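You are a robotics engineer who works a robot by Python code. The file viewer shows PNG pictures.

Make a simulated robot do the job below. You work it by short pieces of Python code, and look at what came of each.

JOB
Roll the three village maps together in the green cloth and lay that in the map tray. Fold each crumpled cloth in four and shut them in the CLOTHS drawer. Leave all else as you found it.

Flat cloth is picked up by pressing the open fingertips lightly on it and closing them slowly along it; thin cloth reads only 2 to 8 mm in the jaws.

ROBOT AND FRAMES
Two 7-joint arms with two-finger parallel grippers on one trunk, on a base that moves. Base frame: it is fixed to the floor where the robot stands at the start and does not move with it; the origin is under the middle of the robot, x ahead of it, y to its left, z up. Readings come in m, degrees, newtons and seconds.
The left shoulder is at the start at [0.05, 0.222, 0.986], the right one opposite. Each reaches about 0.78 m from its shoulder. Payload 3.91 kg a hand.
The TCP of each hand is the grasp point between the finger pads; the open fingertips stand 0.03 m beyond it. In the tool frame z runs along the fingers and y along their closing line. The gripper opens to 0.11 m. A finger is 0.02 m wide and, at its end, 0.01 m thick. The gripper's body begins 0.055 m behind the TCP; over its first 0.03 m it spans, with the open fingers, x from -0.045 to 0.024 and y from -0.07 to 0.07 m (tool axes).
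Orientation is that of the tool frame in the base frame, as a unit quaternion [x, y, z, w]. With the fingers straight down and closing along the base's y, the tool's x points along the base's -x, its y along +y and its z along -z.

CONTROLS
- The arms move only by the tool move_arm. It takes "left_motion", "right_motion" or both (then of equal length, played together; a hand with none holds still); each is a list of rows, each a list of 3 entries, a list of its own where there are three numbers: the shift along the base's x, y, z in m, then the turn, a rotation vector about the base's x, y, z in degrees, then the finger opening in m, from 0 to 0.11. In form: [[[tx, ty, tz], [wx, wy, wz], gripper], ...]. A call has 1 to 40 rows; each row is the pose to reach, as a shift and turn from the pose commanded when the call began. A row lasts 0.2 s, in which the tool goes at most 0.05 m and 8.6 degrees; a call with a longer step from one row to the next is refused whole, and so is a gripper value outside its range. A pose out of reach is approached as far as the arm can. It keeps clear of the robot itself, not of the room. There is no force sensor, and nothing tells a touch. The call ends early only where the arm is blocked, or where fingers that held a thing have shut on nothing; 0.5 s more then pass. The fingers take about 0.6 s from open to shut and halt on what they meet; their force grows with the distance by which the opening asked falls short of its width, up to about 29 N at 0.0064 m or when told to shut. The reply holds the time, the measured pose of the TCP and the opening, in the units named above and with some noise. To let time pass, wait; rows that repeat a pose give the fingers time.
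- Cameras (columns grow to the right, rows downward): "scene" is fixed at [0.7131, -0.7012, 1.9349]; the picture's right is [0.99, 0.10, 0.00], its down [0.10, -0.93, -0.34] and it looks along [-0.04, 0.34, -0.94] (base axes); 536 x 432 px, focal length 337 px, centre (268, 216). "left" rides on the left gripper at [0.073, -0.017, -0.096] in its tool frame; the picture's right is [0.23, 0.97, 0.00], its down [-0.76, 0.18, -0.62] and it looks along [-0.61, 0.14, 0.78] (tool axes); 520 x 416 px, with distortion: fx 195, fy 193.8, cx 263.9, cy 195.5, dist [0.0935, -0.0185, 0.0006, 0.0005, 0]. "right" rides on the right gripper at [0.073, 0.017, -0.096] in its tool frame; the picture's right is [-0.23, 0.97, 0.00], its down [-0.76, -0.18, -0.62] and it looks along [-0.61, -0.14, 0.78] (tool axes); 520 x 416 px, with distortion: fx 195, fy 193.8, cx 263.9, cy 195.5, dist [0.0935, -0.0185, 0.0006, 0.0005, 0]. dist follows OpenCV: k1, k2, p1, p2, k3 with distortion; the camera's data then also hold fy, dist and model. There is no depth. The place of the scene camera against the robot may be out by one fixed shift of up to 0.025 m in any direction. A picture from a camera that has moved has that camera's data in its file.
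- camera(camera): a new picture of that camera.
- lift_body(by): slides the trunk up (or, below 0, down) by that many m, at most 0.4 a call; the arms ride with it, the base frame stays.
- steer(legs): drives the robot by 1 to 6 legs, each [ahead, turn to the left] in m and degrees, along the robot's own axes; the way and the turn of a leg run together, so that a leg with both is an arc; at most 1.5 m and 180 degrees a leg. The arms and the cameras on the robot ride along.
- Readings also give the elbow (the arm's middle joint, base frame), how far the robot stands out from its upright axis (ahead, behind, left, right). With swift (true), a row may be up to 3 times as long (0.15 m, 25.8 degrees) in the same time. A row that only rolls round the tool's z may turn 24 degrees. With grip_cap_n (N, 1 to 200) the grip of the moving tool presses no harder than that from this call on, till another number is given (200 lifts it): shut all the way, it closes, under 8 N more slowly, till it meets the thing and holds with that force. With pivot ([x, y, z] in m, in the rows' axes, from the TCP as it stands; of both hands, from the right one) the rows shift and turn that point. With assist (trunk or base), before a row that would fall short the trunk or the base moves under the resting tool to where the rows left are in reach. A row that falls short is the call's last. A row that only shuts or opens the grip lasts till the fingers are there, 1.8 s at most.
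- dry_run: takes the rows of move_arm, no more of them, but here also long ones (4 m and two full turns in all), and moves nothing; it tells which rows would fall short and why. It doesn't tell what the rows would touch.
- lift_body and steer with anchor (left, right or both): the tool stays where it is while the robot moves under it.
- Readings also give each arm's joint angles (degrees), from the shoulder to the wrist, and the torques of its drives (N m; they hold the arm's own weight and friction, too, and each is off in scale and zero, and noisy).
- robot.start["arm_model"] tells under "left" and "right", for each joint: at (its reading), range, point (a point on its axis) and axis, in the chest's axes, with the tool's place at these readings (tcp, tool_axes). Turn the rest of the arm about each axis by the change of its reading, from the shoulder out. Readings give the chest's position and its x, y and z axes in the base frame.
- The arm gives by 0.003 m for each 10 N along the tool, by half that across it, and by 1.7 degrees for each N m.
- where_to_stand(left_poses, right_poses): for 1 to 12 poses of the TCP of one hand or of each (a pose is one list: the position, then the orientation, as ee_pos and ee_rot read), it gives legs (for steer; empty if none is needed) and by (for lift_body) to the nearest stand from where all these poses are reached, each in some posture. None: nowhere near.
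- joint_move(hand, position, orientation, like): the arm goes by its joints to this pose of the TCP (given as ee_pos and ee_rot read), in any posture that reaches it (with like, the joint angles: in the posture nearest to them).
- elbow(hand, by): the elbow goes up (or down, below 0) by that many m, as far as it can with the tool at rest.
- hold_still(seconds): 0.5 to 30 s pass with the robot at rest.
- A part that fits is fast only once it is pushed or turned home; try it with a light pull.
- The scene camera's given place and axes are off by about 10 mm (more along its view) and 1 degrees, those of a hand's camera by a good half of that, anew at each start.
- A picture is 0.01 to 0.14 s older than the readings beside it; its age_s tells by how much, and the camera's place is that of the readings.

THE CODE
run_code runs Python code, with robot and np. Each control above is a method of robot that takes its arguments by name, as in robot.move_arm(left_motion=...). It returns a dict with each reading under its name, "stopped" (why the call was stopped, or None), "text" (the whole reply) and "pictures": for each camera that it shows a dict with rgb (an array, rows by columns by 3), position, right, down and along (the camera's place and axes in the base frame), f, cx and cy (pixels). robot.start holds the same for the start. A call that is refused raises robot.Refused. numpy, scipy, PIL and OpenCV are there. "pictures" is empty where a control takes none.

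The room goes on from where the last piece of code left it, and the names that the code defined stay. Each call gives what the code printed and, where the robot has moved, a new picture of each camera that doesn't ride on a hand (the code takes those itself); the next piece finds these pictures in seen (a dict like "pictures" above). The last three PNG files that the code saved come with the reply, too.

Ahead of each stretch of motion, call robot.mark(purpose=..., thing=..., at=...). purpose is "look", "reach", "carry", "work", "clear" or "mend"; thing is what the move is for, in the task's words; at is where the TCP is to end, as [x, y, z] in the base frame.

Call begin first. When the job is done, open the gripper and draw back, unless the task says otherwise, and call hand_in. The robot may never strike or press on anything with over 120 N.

Request:
begin()

```text
The code runs in /workdir/runs/start0.
time_s: 0.0
left_ee_pos: [0.386, 0.3177, 0.9937]
left_ee_rot: [0.0, 1.0, 0.0, 0.0]
left_opening: 0.1099
left_joint angles: [-17.6, 129.9, 31.8, 101.5, 128.7, -90.2, 29.0]
left_joint torques: [6.87, 8.5, 2.48, -1.98, 0.1, 0.05, 0.09]
left_elbow: [0.126, 0.444, 1.17]
right_ee_pos: [0.2692, -0.3797, 0.9899]
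right_ee_rot: [-0.001, 1.0, 0.001, -0.001]
right_opening: 0.1099
right_joint angles: [24.6, 128.1, -6.2, 118.7, 131.0, -91.6, 18.6]
right_joint torques: [2.51, 7.3, 4.36, -3.66, 0.04, -0.07, -0.05]
right_elbow: [-0.008, -0.458, 1.159]
trunk travel left (down, up): [-0.228, 0.255]
robot x, y, heading: [0.0022, -0.0013, 0.0]
stands out: [0.43, 0.29, 0.52, 0.53]
chest position: [0.0, -0.0, 0.9856]
chest axes: [[1.0, 0.0, 0.0], [0.0, 1.0, 0.0], [0.0, 0.0, 1.0]]
at 0 s; pictures: scene
```

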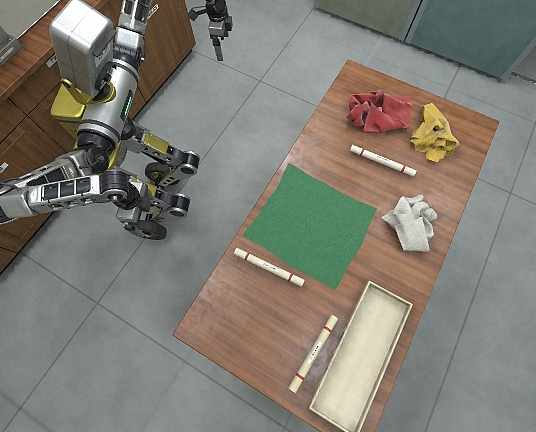

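```python
from PIL import Image
import cv2, json
print(robot.start.keys())
for k,v in robot.start.items():
    if k not in ('pictures',): print(k, v)
def save(p,name,s=2):
    im=Image.fromarray(p['rgb']); im=im.resize((im.width*s,im.height*s),Image.LANCZOS); im.save(name)
P={}
for c in ['scene','left','right']:
    r=robot.camera(camera=c)
    p=r['pictures'][c]; P[c]=p
    print(c,{k:v for k,v in p.items() if k!='rgb'})
    save(p,c+'.png',3 if c=='scene' else 2)
```

```text
dict_keys(['stopped', 'text', 'time_s', 'left_ee_pos', 'left_ee_rot', 'left_opening', 'left_joint angles', 'left_joint torques', 'left_elbow', 'right_ee_pos', 'right_ee_rot', 'right_opening', 'right_joint angles', 'right_joint torques', 'right_elbow', 'trunk travel left (down, up)', 'robot x, y, heading', 'stands out', 'chest position', 'chest axes', 'pictures', 'arm_model'])
stopped None
text time_s: 0.0
left_ee_pos: [0.386, 0.3177, 0.9937]
left_ee_rot: [0.0, 1.0, 0.0, 0.0]
left_opening: 0.1099
left_joint angles: [-17.6, 129.9, 31.8, 101.5, 128.7, -90.2, 29.0]
left_joint torques: [6.87, 8.5, 2.48, -1.98, 0.1, 0.05, 0.09]
left_elbow: [0.126, 0.444, 1.17]
right_ee_pos: [0.2692, -0.3797, 0.9899]
right_ee_rot: [-0.001, 1.0, 0.001, -0.001]
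right_opening: 0.1099
right_joint angles: [24.6, 128.1, -6.2, 118.7, 131.0, -91.6, 18.6]
right_joint torques: [2.51, 7.3, 4.36, -3.66, 0.04, -0.07, -0.05]
right_elbow: [-0.008, -0.458, 1.159]
trunk travel left (down, up): [-0.228, 0.255]
robot x, y, heading: [0.0022, -0.0013, 0.0]
stands out: [0.43, 0.29, 0.52, 0.53]
chest position: [0.0, -0.0, 0.9856]
chest axes: [[1.0, 0.0, 0.0], [0.0, 1.0, 0.0], [0.0, 0.0, 1.0]]
time_s 0.0
left_ee_pos [0.386, 0.3177, 0.9937]
left_ee_rot [0.0, 1.0, 0.0, 0.0]
left_opening 0.1099
left_joint angles [-17.6, 129.9, 31.8, 101.5, 128.7, -90.2, 29.0]
left_joint torques [6.87, 8.5, 2.48, -1.98, 0.1, 0.05, 0.09]
left_elbow [0.126, 0.444, 1.17]
right_ee_pos [0.2692, -0.3797, 0.9899]
right_ee_rot [-0.001, 1.0, 0.001, -0.001]
right_opening 0.1099
right_joint angles [24.6, 128.1, -6.2, 118.7, 131.0, -91.6, 18.6]
right_joint torques [2.51, 7.3, 4.36, -3.66, 0.04, -0.07, -0.05]
right_elbow [-0.008, -0.458, 1.159]
trunk travel left (down, up) [-0.228, 0.255]
robot x, y, heading [0.0022, -0.0013, 0.0]
stands out [0.43, 0.29, 0.52, 0.53]
chest position [0.0, -0.0, 0.9856]
chest axes [[1.0, 0.0, 0.0], [0.0, 1.0, 0.0], [0.0, 0.0, 1.0]]
arm_model {'left': {'at': [-17.63, 129.91, 31.83, 101.53, 128.65, -90.17, 29.03], 'range': [[-66.0, 170.0], [-23.0, 147.0], [-147.0, 147.0], [2.0, 144.0], [-164.0, 164.0], [-115.0, 115.0], [-172.0, 172.0]], 'point': [[0.05, 0.1578, 0.0], [0.05, 0.2222, 0.0], [0.0674, 0.2907, 0.0546], [0.1265, 0.4437, 0.1845], [0.2146, 0.4127, 0.1973], [0.3859, 0.3178, 0.198], [0.3859, 0.3178, 0.143]], 'axis': [[0.0, -1.0, 0.0], [0.953, 0.0, -0.3029], [-0.1944, -0.767, -0.6115], [0.3053, 0.5451, -0.7808], [-0.8746, 0.4849, -0.0034], [-0.4849, -0.8746, -0.0002], [-0.0005, 0.0001, 1.0]], 'slides': [False, False, False, False, False, False, False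], 'tcp': [0.386, 0.3177, 0.008], 'tool_axes': [[-1.0, -0.0004, -0.0005], [-0.0004, 1.0, -0.0001], [0.0005, -0.0001, -1.0]]}, 'right': {'at': [24.58, 128.1, -6.16, 118.7, 131.02, -91.58, 18.59], 'range': [[-66.0, 170.0], [-23.0, 147.0], [-147.0, 147.0], [2.0, 144.0], [-164.0, 164.0], [-115.0, 115.0], [-172.0, 172.0]], 'point': [[0.05, -0.1578, 0.0], [0.05, -0.2222, 0.0], [0.0271, -0.2925, 0.0501], [-0.0076, -0.4577, 0.1737], [0.0842, -0.4427, 0.1892], [0.2697, -0.3801, 0.1943], [0.2695, -0.38, 0.1393]], 'axis': [[0.0, -1.0, 0.0], [-0.9094, 0.0, -0.416], [-0.2567, -0.7869, 0.5612], [-0.2278, 0.6135, 0.7561], [0.9471, 0.3198, 0.0259], [0.32, -0.9474, -0.0029], [-0.0025, 0.0022, -1.0]], 'slides': [False, False, False, False, False, False, False], 'tcp': [0.2692, -0.3797, 0.0043], 'tool_axes': [[-1.0, -0.0012, 0.0025], [-0.0012, 1.0, 0.0022], [-0.0025, 0.0022, -1.0]]}}
scene {'position': array([ 0.7131, -0.7012,  1.9349]), 'right': array([0.9948, 0.102 , 0.    ]), 'down': array([ 0.0957, -0.9341, -0.344 ]), 'along': array([-0.0351,  0.3422, -0.939 ]), 'f': 336.6, 'cx': 268.0, 'cy': 216.0, 'age_s': 0.072}
left {'position': array([0.3139, 0.3006, 1.0886]), 'right': array([-2.283e-01,  9.735e-01, -5.000e-04]), 'down': array([0.761 , 0.1788, 0.6236]), 'along': array([ 0.6072,  0.142 , -0.7818]), 'f': 195.0, 'cx': 263.9, 'cy': 195.5, 'fy': 193.8, 'dist': array([ 0.0935, -0.0185,  0.0006,  0.0005,  0.    ]), 'model': 'radial', 'age_s': 0.033}
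right {'position': array([ 0.1961, -0.3626,  1.0857]), 'right': array([0.2253, 0.9743, 0.0013]), 'down': array([ 0.7636, -0.1774,  0.6209]), 'along': array([ 0.6052, -0.1389, -0.7839]), 'f': 195.0, 'cx': 263.9, 'cy': 195.5, 'fy': 193.8, 'dist': array([ 0.0935, -0.0185,  0.0006,  0.0005,  0.    ]), 'model': 'radial', 'age_s': 0.049}
at 0 s; pictures: scene.png, left.png, right.png
```

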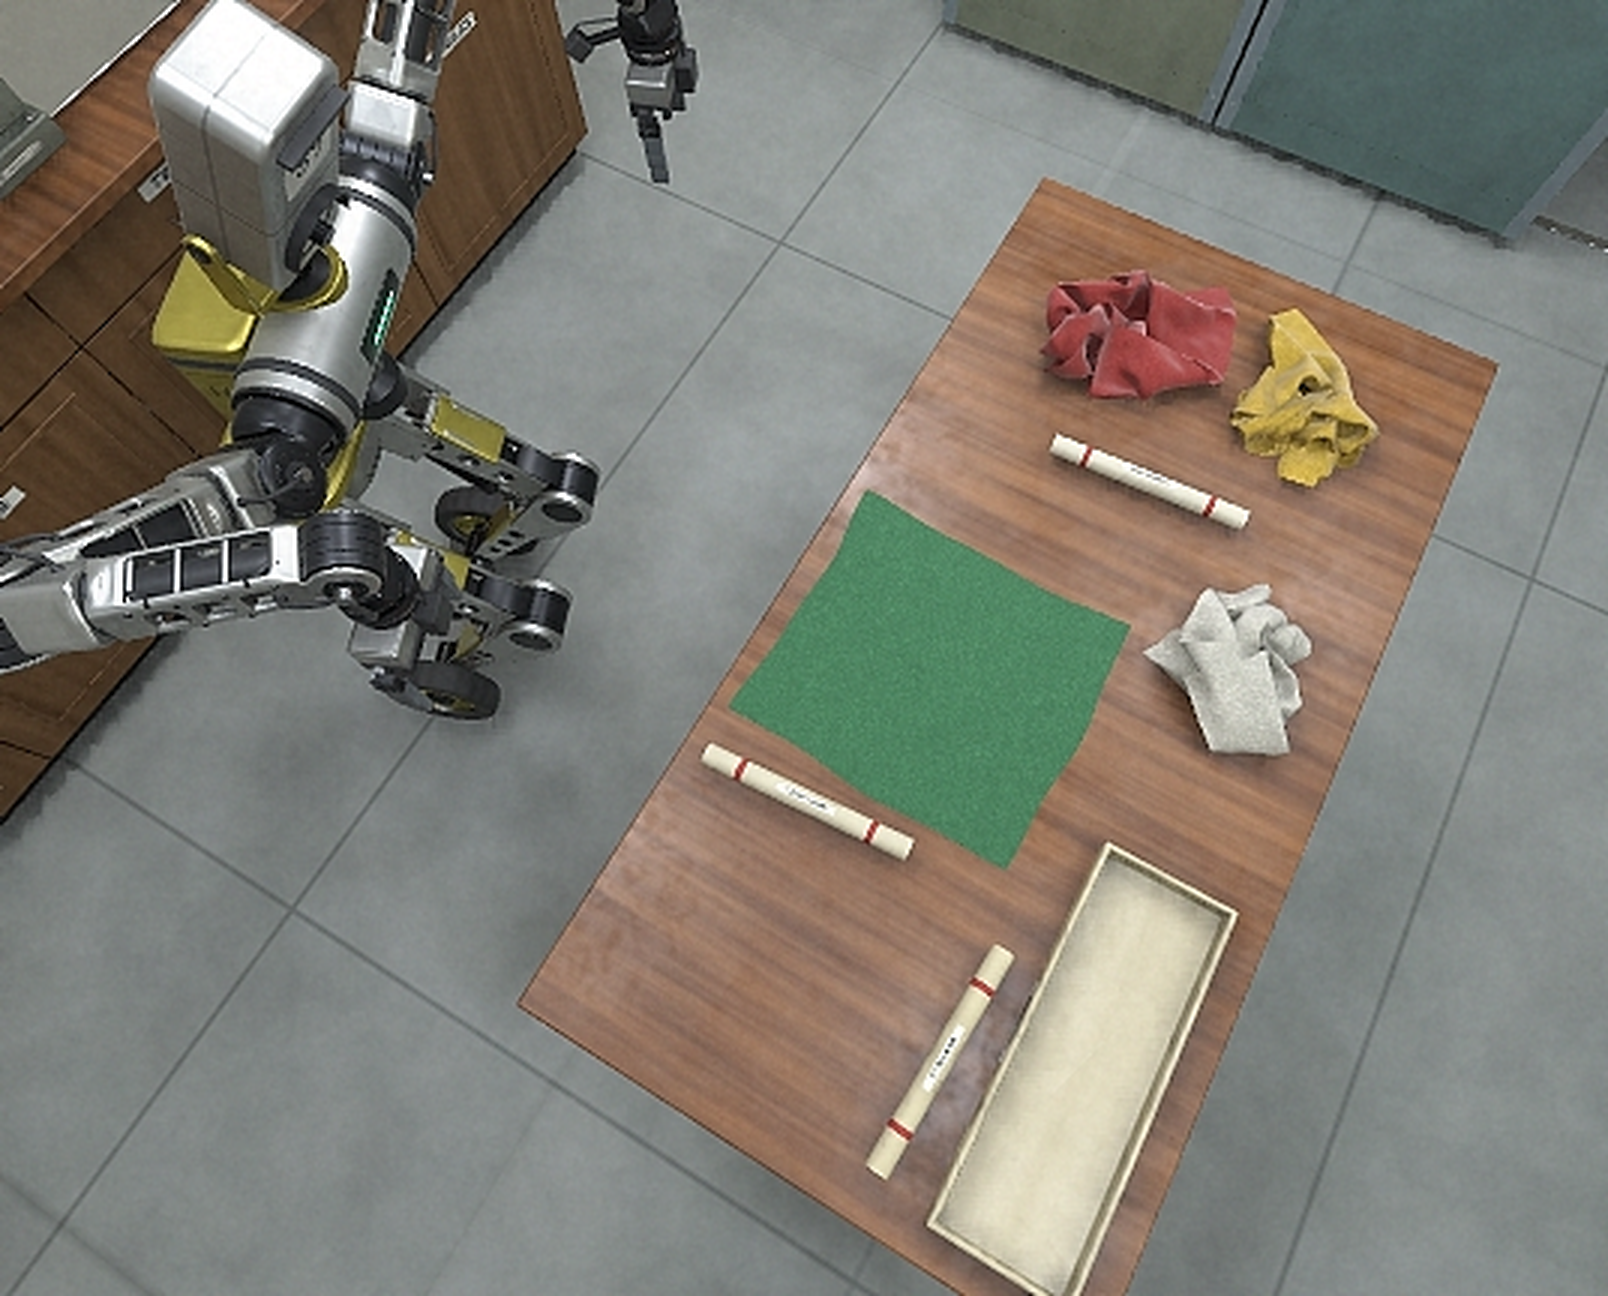

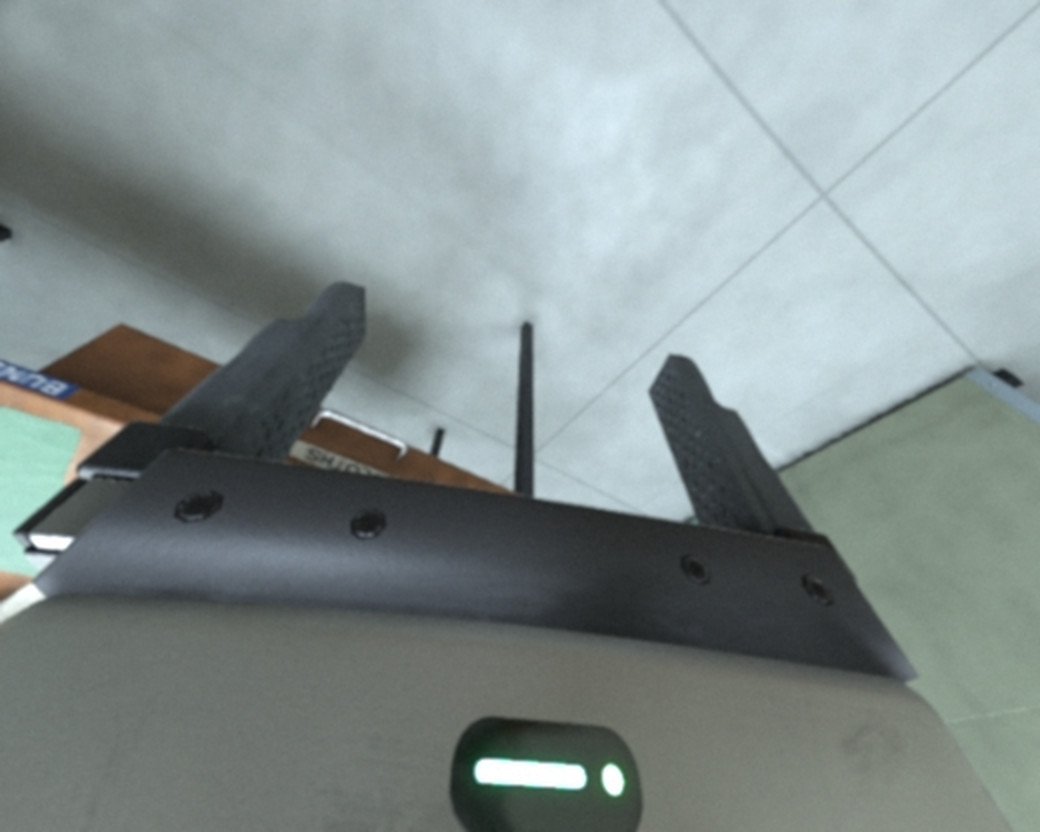

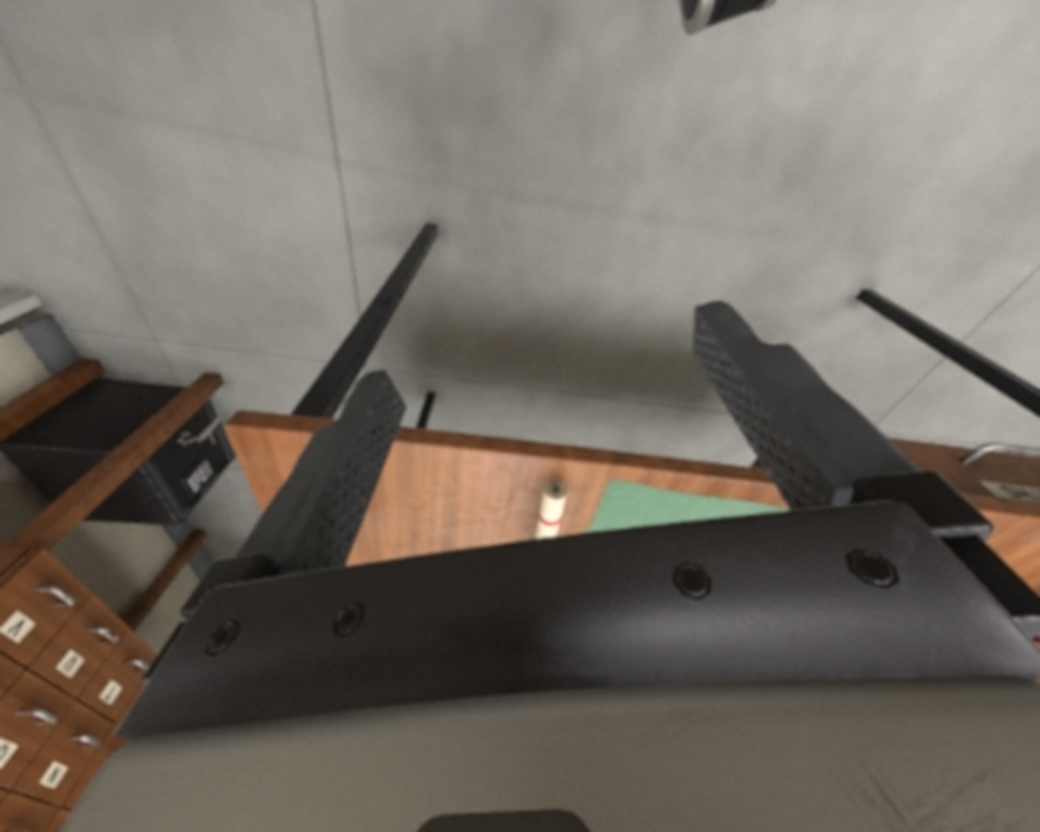

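```python
def crop(p,box,name,s=6,rot=0):
    im=Image.fromarray(p['rgb']).crop(box); im=im.resize((im.width*s,im.height*s),Image.BICUBIC)
    if rot: im=im.rotate(rot,expand=True)
    im.save(name)
crop(P['left'],(0,140,280,300),'a.png',5,180)
crop(P['right'],(330,180,520,340),'b.png',6,180)
crop(P['scene'],(0,0,200,280),'c.png',5)
```

```text
at 0 s; pictures: a.png, b.png, c.png
```

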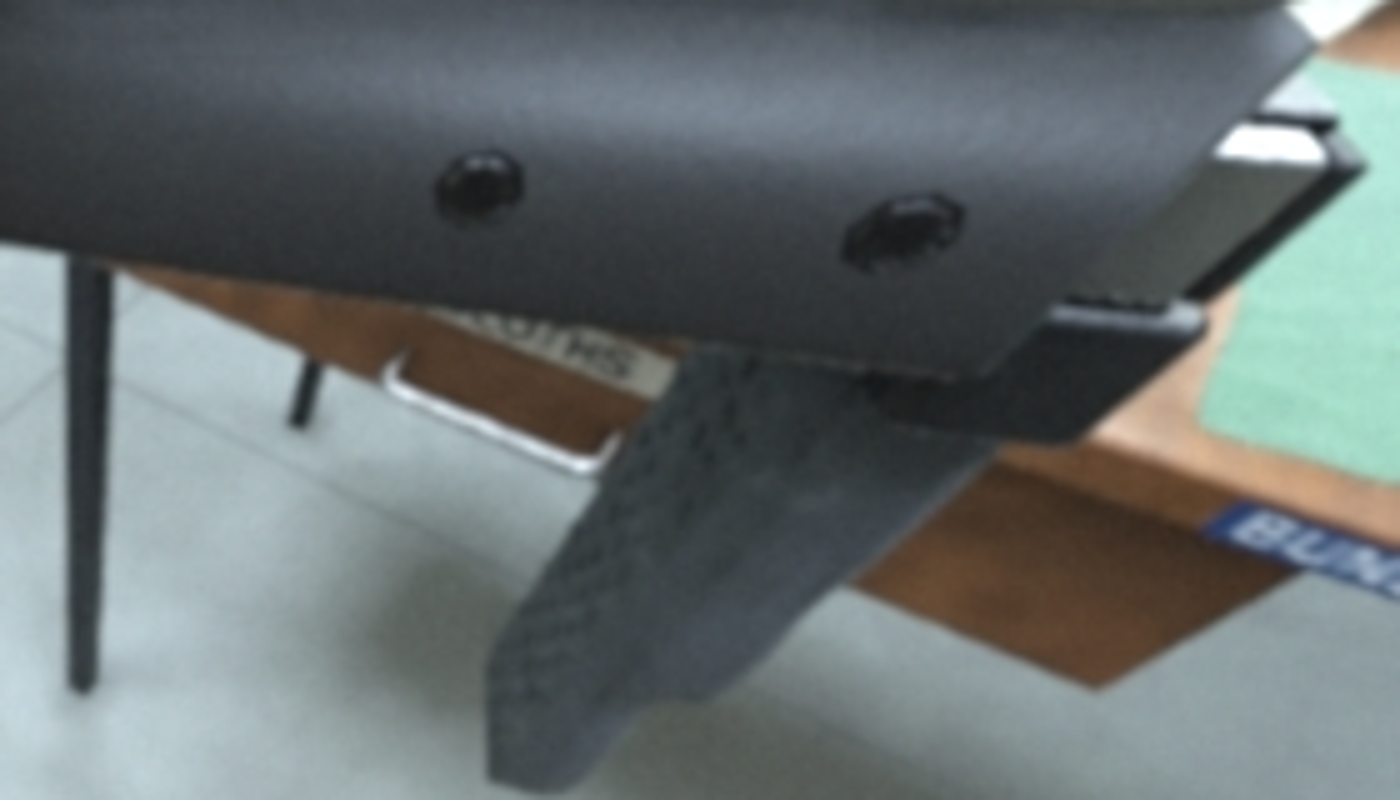

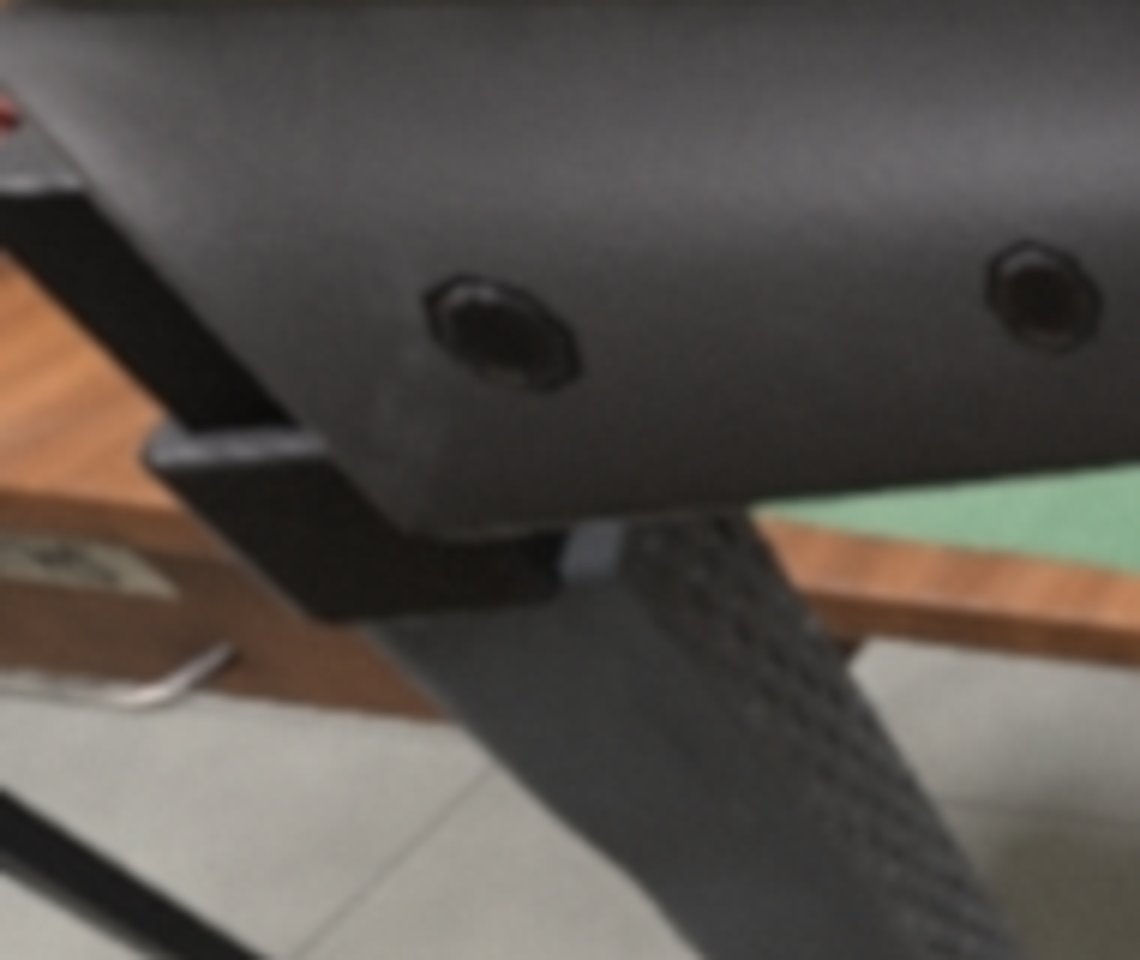

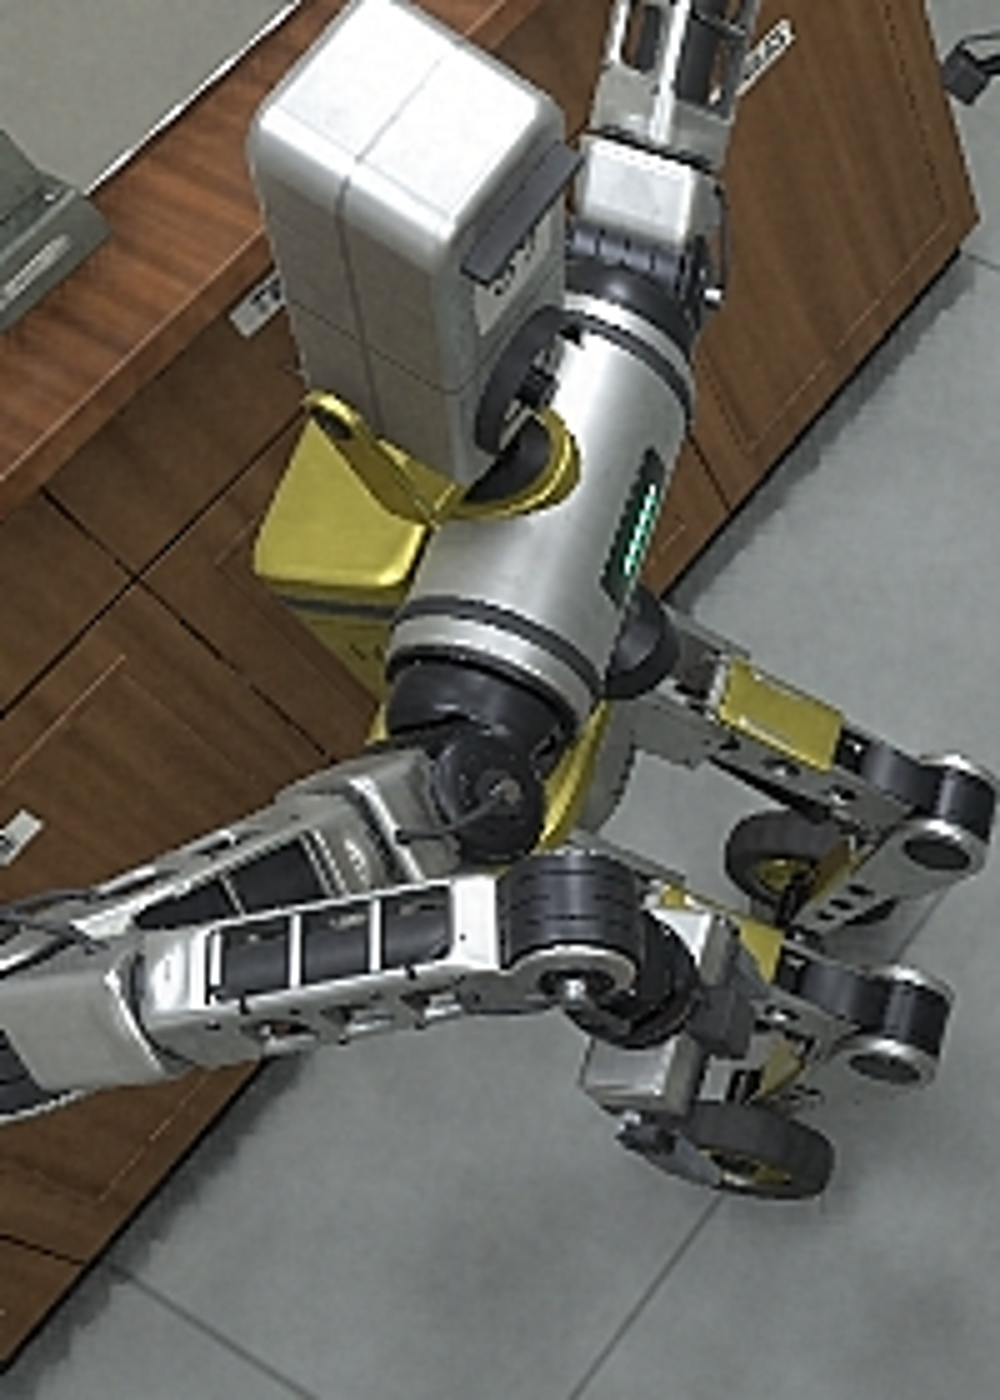

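```python
from scipy.spatial.transform import Rotation as Rot
def ray(p,u,v):
    if 'dist' in p:
        K=np.array([[p['f'],0,p['cx']],[0,p['fy'],p['cy']],[0,0,1.]])
        x,y=cv2.undistortPointsIter(np.array([[[u,v]]],float),K,np.array(p['dist'],float),None,None,(3,100,1e-9))[0,0]
    else:
        x=(u-p['cx'])/p['f']; y=(v-p['cy'])/p['f']
    d=x*np.array(p['right'])+y*np.array(p['down'])+np.array(p['along'])
    return np.array(p['position'],float),d/np.linalg.norm(d)
def onz(p,u,v,z):
    o,d=ray(p,u,v); return o+d*(z-o[2])/d[2]
def proj(p,X):
    X=np.atleast_2d(X)-p['position']
    c=np.stack([X@p['right'],X@p['down'],X@p['along']],1)
    x=c[:,0]/c[:,2]; y=c[:,1]/c[:,2]
    if 'dist' in p:
        k1,k2,p1,p2,k3=p['dist']; r2=x*x+y*y; g=1+k1*r2+k2*r2*r2+k3*r2**3
        xd=x*g+2*p1*x*y+p2*(r2+2*x*x); yd=y*g+p1*(r2+2*y*y)+2*p2*x*y
        return np.stack([p['f']*xd+p['cx'],p['fy']*yd+p['cy']],1)
    return np.stack([p['f']*x+p['cx'],p['f']*y+p['cy']],1)
def tri(obs):
    A=np.zeros((3,3));b=np.zeros(3);R=[]
    for p,u,v in obs:
        o,d=ray(p,u,v); M=np.eye(3)-np.outer(d,d); A+=M;b+=M@o;R.append((o,M))
    X=np.linalg.solve(A,b); return X,[round(float(np.linalg.norm(M@(X-o))),4) for o,M in R]
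np.set_printoptions(precision=4,suppress=True,linewidth=150)
S=P['scene']
print('green NL',tri([(S,865/3,490/3),(P['left'],280-1200/5,300-428/5)]))
print('green NR',tri([(S,730/3,708/3),(P['right'],610/2,482/2)]))
print('table NR',tri([(S,519/3,1003/3),(P['right'],226/2,425/2)]))
print('map end',tri([(S,706/3,754/3),(P['right'],555/2,487/2)]))
for z in (0.72,0.75):
  print(z)
  for n,(u,v) in dict(tNR=(519,1003),tNL=(1044,178),tFL=(1497,365),gNL=(865,490),gNR=(730,708),gFL=(1131,625),gFR=(1007,868)).items():
    print(n,onz(S,u/3,v/3,z))
```

```text
green NL (array([ 0.7161, -0.0668,  0.7826]), [0.0129, 0.0129])
green NR (array([ 0.5908, -0.3579,  0.779 ]), [0.0067, 0.0067])
table NR (array([ 0.4043, -0.7194,  0.7846]), [0.0031, 0.0031])
map end (array([ 0.5717, -0.4211,  0.7905]), [0.0052, 0.0052])
0.72
tNR [ 0.3896 -0.7184  0.72  ]
tNL [0.9577 0.5485 0.72  ]
tFL [1.6082 0.2706 0.72  ]
gNL [ 0.7269 -0.0225  0.72  ]
gNR [ 0.5835 -0.3476  0.72  ]
gFL [ 1.0848 -0.1839  0.72  ]
gFR [ 0.9356 -0.5105  0.72  ]
0.75
tNR [ 0.3976 -0.7179  0.75  ]
tNL [0.9516 0.5177 0.75  ]
tFL [1.5861 0.2466 0.75  ]
gNL [ 0.7265 -0.0392  0.75  ]
gNR [ 0.5867 -0.3564  0.75  ]
gFL [ 1.0756 -0.1966  0.75  ]
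gFR [ 0.9301 -0.5152  0.75  ]
at 0 s; pictures: none, as the robot has not moved
```

```python
ZT=0.78
c={n:onz(S,u/3,v/3,ZT) for n,(u,v) in dict(tNR=(519,1003),tNL=(1044,178),tFL=(1497,365),tF2=(1127,1295),tR2=(948,1295),gNL=(865,490),gNR=(730,708),gFL=(1131,625),gFR=(1007,868)).items()}
for k,v in c.items(): print(k,v)
e=c['tNL']-c['tNR']; print(np.linalg.norm(e),np.degrees(np.arctan2(e[1],e[0]))-90)
e=c['tFL']-c['tF2']; print(np.linalg.norm(e),np.degrees(np.arctan2(e[1],e[0]))-90)
e=c['tFL']-c['tNL']; print(np.linalg.norm(e),np.degrees(np.arctan2(e[1],e[0])))
e=c['tR2']-c['tNR']; print(np.linalg.norm(e),np.degrees(np.arctan2(e[1],e[0])))
TH=np.radians(-24.0)
O=(c['tNL']+c['tNR'])/2; O[2]=0
def RT(): return np.array([[np.cos(TH),-np.sin(TH),0],[np.sin(TH),np.cos(TH),0],[0,0,1]])
def T2B(X): return np.asarray(X,float)@RT().T+O
def B2T(X): return (np.asarray(X,float)-O)@RT()
from PIL import ImageDraw
def top(p,name=None,z=None,ur=(-0.1,0.75),vr=(-0.72,0.72),res=0.001,grid=0.1,marks=()):
    z=ZT if z is None else z
    us=np.arange(ur[1],ur[0],-res); vs=np.arange(vr[1],vr[0],-res)
    U,V=np.meshgrid(us,vs,indexing='ij')
    X=T2B(np.stack([U.ravel(),V.ravel(),np.full(U.size,z)],1))
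    uv=proj(p,X).astype(np.float32)
    Xc=X-p['position']; dep=Xc@p['along']
    bad=(dep<0.01)|(np.hypot(Xc@p['right'],Xc@p['down'])>1.9*dep)
    uv[bad]=-10
    im=cv2.remap(p['rgb'],uv[:,0].reshape(U.shape),uv[:,1].reshape(U.shape),cv2.INTER_CUBIC)
    if name is None: return im
    I=Image.fromarray(im); d=ImageDraw.Draw(I,'RGBA')
    if grid:
        for u in np.arange(np.ceil(ur[0]/grid)*grid,ur[1],grid):
            y=(ur[1]-u)/res; d.line([(0,y),(I.width,y)],fill=(0,255,255,70)); d.text((2,y),'%.2f'%u,fill=(255,255,0,255))
        for v in np.arange(np.ceil(vr[0]/grid)*grid,vr[1],grid):
            x=(vr[1]-v)/res; d.line([(x,0),(x,I.height)],fill=(0,255,255,70)); d.text((x+2,2),'%.2f'%v,fill=(255,255,0,255))
    for m in marks:
        x=(vr[1]-m[1])/res;y=(ur[1]-m[0])/res; d.ellipse([x-3,y-3,x+3,y+3],outline=(255,0,255,255))
    I.save(name); return im
def avg(cam,n=6):
    ps=[robot.camera(camera=cam)['pictures'][cam] for i in range(n)]
    p=dict(ps[-1]); p['rgb']=np.mean([q['rgb'] for q in ps],0).round().astype(np.uint8); return p
S0=avg('scene',10)
top(S0,'top.png');
print(O, B2T([0,0,0]))
for k,v in c.items(): print(k,B2T(v))
```

```text
tNR [ 0.4056 -0.7175  0.78  ]
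tNL [0.9456 0.4868 0.78  ]
tFL [1.564  0.2226 0.78  ]
tF2 [ 1.0562 -0.924   0.78  ]
tR2 [ 0.8805 -0.942   0.78  ]
gNL [ 0.7262 -0.056   0.78  ]
gNR [ 0.5899 -0.3651  0.78  ]
gFL [ 1.0664 -0.2094  0.78  ]
gFR [ 0.9247 -0.5199  0.78  ]
1.3198326838809307 -24.1506621002369
1.2540135666991965 -23.887359915574862
0.6724679005254232 -23.13362325876086
0.5253183460019951 -25.299538859580945
[ 0.6756 -0.1154  0.    ] [-0.6641 -0.1694  0.    ]
tNR [-0.0017 -0.6599  0.78  ]
tNL [0.0017 0.6599 0.78  ]
tFL [0.6741 0.6701 0.78  ]
tF2 [ 0.6766 -0.5839  0.78  ]
tR2 [ 0.5234 -0.6718  0.78  ]
gNL [0.0221 0.0748 0.78  ]
gNR [ 0.0233 -0.263   0.78  ]
gFL [0.3953 0.073  0.78  ]
gFR [ 0.3921 -0.2682  0.78  ]
at 0 s; pictures: top.png
```

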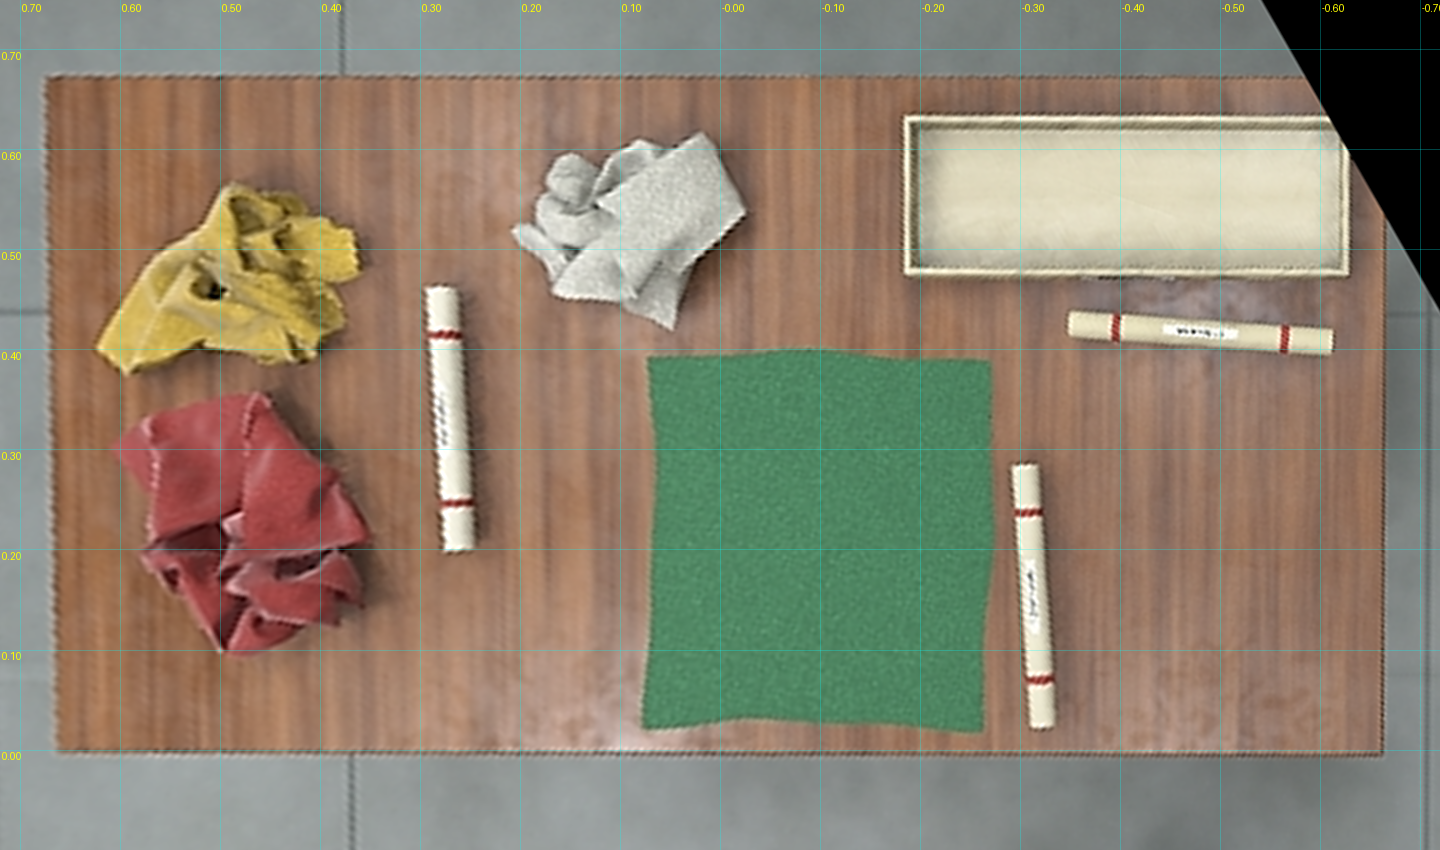

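```python
import time
from scipy.optimize import least_squares
def sym(pl,pr):
    f=lambda q: np.r_[proj(S,[q[0],q[1],q[2]])[0]-np.array(pl)/3,proj(S,[q[0],-q[1],q[2]])[0]-np.array(pr)/3]
    r=least_squares(f,[0.2,0.15,0.4]); return r.x,r.fun
print('knee',sym((563,487),(538,615)))
print('knee front',sym((597,475),(571,603)))
for uv in [(0,822),(585,150),(950,22),(1510,243)]: print('floor',B2T(onz(S,uv[0]/3,uv[1]/3,0)))
for uv in [(0,300),(160,160)]: print('counter',B2T(onz(S,uv[0]/3,uv[1]/3,0.9)))
L=P['left'];Rr=P['right']
def onu(p,u,v,U):
    o,d=ray(p,u,v); o=B2T(o); d=d@RT(); return o+d*(U-o[0])/d[0]
aL=lambda x,y:(280-x/5,300-y/5)
bR=lambda x,y:(520-x/6,340-y/6)
print('handle right corner',[ (B2T(X),e) for X,e in [tri([(L,*aL(592,468)),(Rr,*bR(140,700))])]])
for U in (0,0.02):
  print('box corner',onu(L,*aL(1098,688),U))
  print('handle L root',onu(L,*aL(405,355),U),'R root',onu(L,*aL(615,437),U), onu(Rr,*bR(232,652),U))
  print('box bottom',onu(L,*aL(130,272),U))
  print('sign',onu(L,*aL(1240,503),U),onu(L,*aL(1205,535),U))
print('leg',B2T(onz(L,*aL(82,690),0)),B2T(onz(Rr,431/2,228/2,0)))
crop(S0,(20,60,220,260),'a.png',6)
```

```text
knee (array([0.2078, 0.1206, 0.378 ]), array([ 0.2759,  0.0575, -0.263 , -0.0548]))
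knee front (array([0.278 , 0.1174, 0.4383]), array([-0.1332, -0.0262,  0.1269,  0.025 ]))
floor [-1.2417 -0.9819  0.    ]
floor [-1.2109  0.969   0.    ]
floor [-0.6221  1.8134  0.    ]
floor [0.8708 1.8304 0.    ]
counter [-1.0177 -0.2895  0.9   ]
counter [-1.     -0.0185  0.9   ]
handle right corner [(array([-0.0698,  0.2301,  0.7089]), [0.0017, 0.0017])]
box corner [ 0.     -0.0075  0.6422]
handle L root [0.     0.3547 0.668 ] R root [0.     0.228  0.6723] [0.     0.2962 0.666 ]
box bottom [0.     0.5658 0.6367]
sign [0.     0.0245 0.7601] [0.     0.0218 0.741 ]
box corner [ 0.02   -0.0171  0.6244]
handle L root [0.02   0.3596 0.6511] R root [0.02   0.2278 0.6556] [0.02   0.3387 0.6412]
box bottom [0.02   0.5791 0.6186]
sign [0.02   0.0161 0.747 ] [0.02   0.0134 0.7271]
leg [-0.0216  0.5927  0.    ] [ 0.0155 -0.6098  0.    ]
at 0 s; pictures: a.png
```

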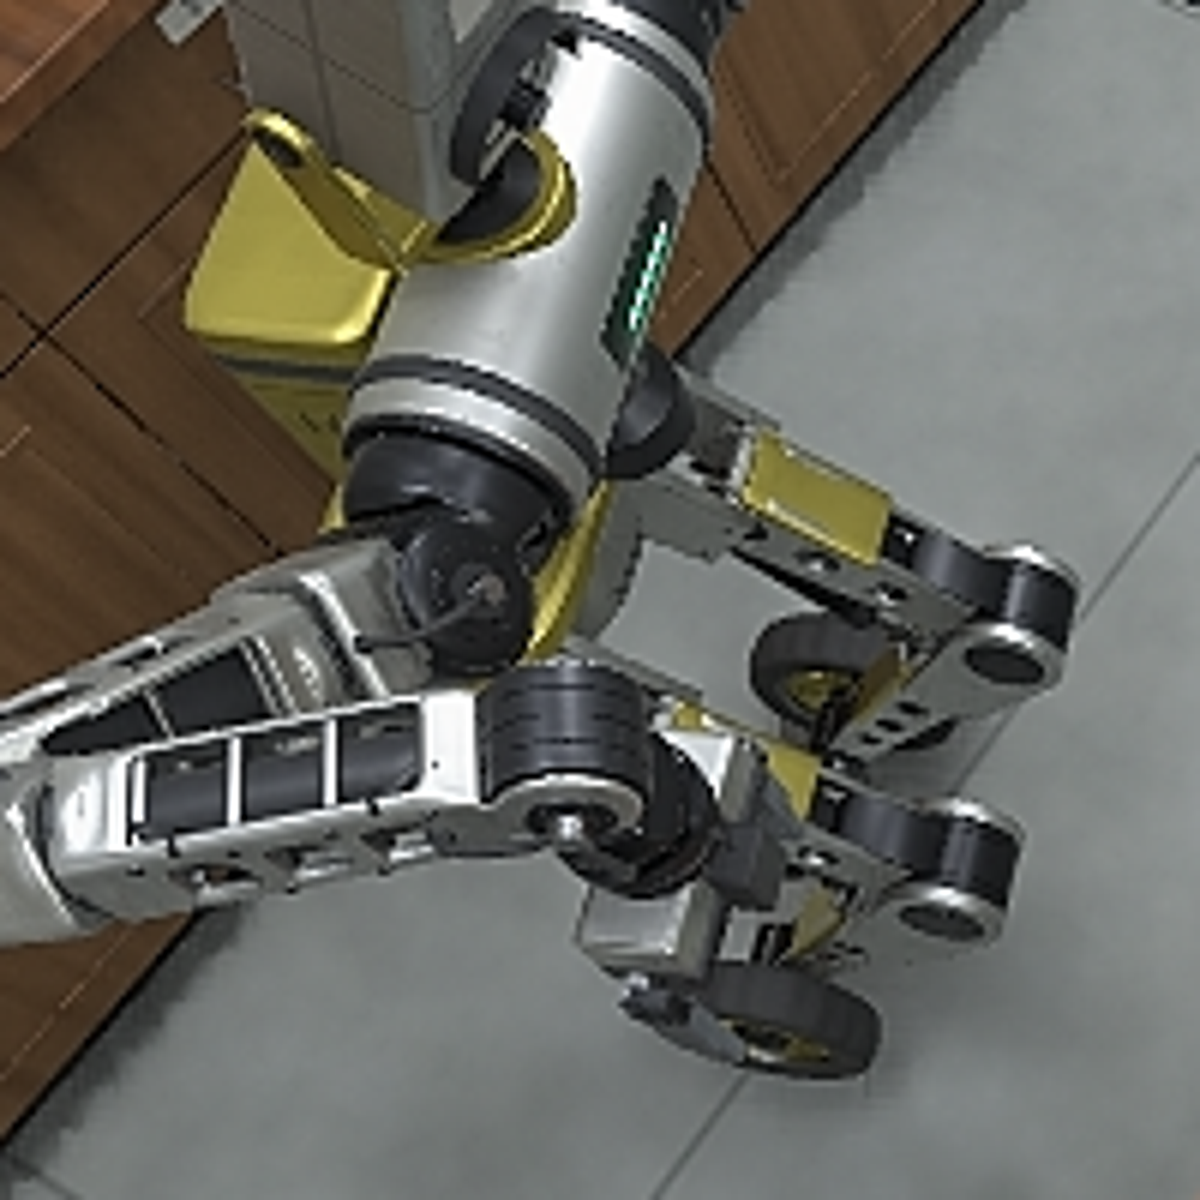

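```python
LOG=[]   # hand camera pictures with the tool pose, for calibration
def snap(cam,n=3):
    rs=[robot.camera(camera=cam) for i in range(n)]
    p=dict(rs[-1]['pictures'][cam]); p['rgb']=np.mean([r['pictures'][cam]['rgb'] for r in rs],0).round().astype(np.uint8)
    for k in ('position','right','down','along'): p[k]=np.mean([r['pictures'][cam][k] for r in rs],0)
    p['cam']=cam; p['t']=rs[-1]['time_s']
    for h in ('left','right'):
        p[h+'_pos']=np.mean([r[h+'_ee_pos'] for r in rs],0); p[h+'_rot']=np.array(rs[-1][h+'_ee_rot']); p[h+'_open']=rs[-1][h+'_opening']
    LOG.append(p); return p
for cam in ('left','right','scene'): snap(cam,6)
robot.mark(purpose='reach',thing='the village maps on the table',at=T2B([0.18,0.245,0.994]).tolist())
t0=time.time()
r=robot.steer(legs=[[0.47,-24.0]])
print(r['text'],time.time()-t0)
print('stand',B2T([*r['robot x, y, heading'][:2],0]))
pl=snap('left');pr=snap('right');ps=snap('scene')
def saveh(p,name,s=2):
    Image.fromarray(p['rgb']).rotate(180).resize((520*s,416*s),Image.BICUBIC).save(name)
saveh(pl,'left.png');saveh(pr,'right.png');save(ps,'scene.png',3)
```

```text
Traceback (most recent call last):
  File "code6", line 11, in <module>
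    for cam in ('left','right','scene'): snap(cam,6)
                                         ~~~~^^^^^^^
  File "code6", line 7, in snap
    p['cam']=cam; p['t']=rs[-1]['time_s']
                         ~~~~~~^^^^^^^^^^
KeyError: 'time_s'
at 0 s; pictures: none, as the robot has not moved
```

```python
r=robot.camera(camera='left'); print({k:v for k,v in r.items() if k!='pictures'}); print([m for m in dir(robot) if not m.startswith('_')])
```

```text
{'stopped': None, 'text': 'taken', 'taken': ''}
['Refused', 'start']
at 0 s; pictures: none, as the robot has not moved
```

```python
LOG=[]
ST={'r':robot.start}
def snap(cam,n=3):
    rs=[robot.camera(camera=cam) for i in range(n)]
    p=dict(rs[-1]['pictures'][cam]); p['rgb']=np.mean([r['pictures'][cam]['rgb'] for r in rs],0).round().astype(np.uint8)
    for k in ('position','right','down','along'): p[k]=np.mean([r['pictures'][cam][k] for r in rs],0)
    p['cam']=cam; p['r']={k:v for k,v in ST['r'].items() if k not in('pictures','text','arm_model')}
    LOG.append(p); return p
for cam in ('left','right','scene'): snap(cam,6)
robot.mark(purpose='reach',thing='the village maps on the table',at=T2B([0.18,0.245,0.994]).tolist())
t0=time.time()
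r=robot.steer(legs=[[0.47,-24.0]]); ST['r']=r
print(r['text'],time.time()-t0)
print('stand',B2T([*r['robot x, y, heading'][:2],0]))
pl=snap('left');pr=snap('right');ps=snap('scene')
def saveh(p,name,s=2):
    Image.fromarray(p['rgb']).rotate(180).resize((520*s,416*s),Image.BICUBIC).save(name)
saveh(pl,'left.png');saveh(pr,'right.png');save(ps,'scene.png',3)
```

```text
time_s: 3.0
left_ee_pos: [0.9351, 0.0341, 0.9936]
left_ee_rot: [0.21, 0.978, 0.0, 0.0]
left_opening: 0.1099
left_joint angles: [-17.6, 129.9, 31.8, 101.6, 128.7, -90.2, 29.1]
left_joint torques: [7.15, 7.95, 2.39, -1.98, 0.11, 0.07, 0.09]
left_elbow: [0.75, 0.256, 1.17]
right_ee_pos: [0.5424, -0.5539, 0.9897]
right_ee_rot: [0.21, 0.978, 0.001, -0.002]
right_opening: 0.1099
right_joint angles: [24.7, 128.1, -6.3, 118.7, 131.0, -91.6, 18.6]
right_joint torques: [1.89, 7.55, 4.33, -3.81, 0.03, 0.01, -0.04]
right_elbow: [0.258, -0.511, 1.159]
trunk travel left (down, up): [-0.228, 0.255]
robot x, y, heading: [0.4533, -0.0967, -24.3]
stands out: [0.43, 0.29, 0.52, 0.53]
chest position: [0.4531, -0.0971, 0.9856]
chest axes: [[0.9119, -0.4105, -0.0001], [0.4105, 0.9119, 0.0], [0.0001, 0.0, 1.0]] 0.7515654563903809
stand [-0.2107 -0.0734  0.    ]
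at 3 s; pictures: scene, left.png, right.png, scene.png
```

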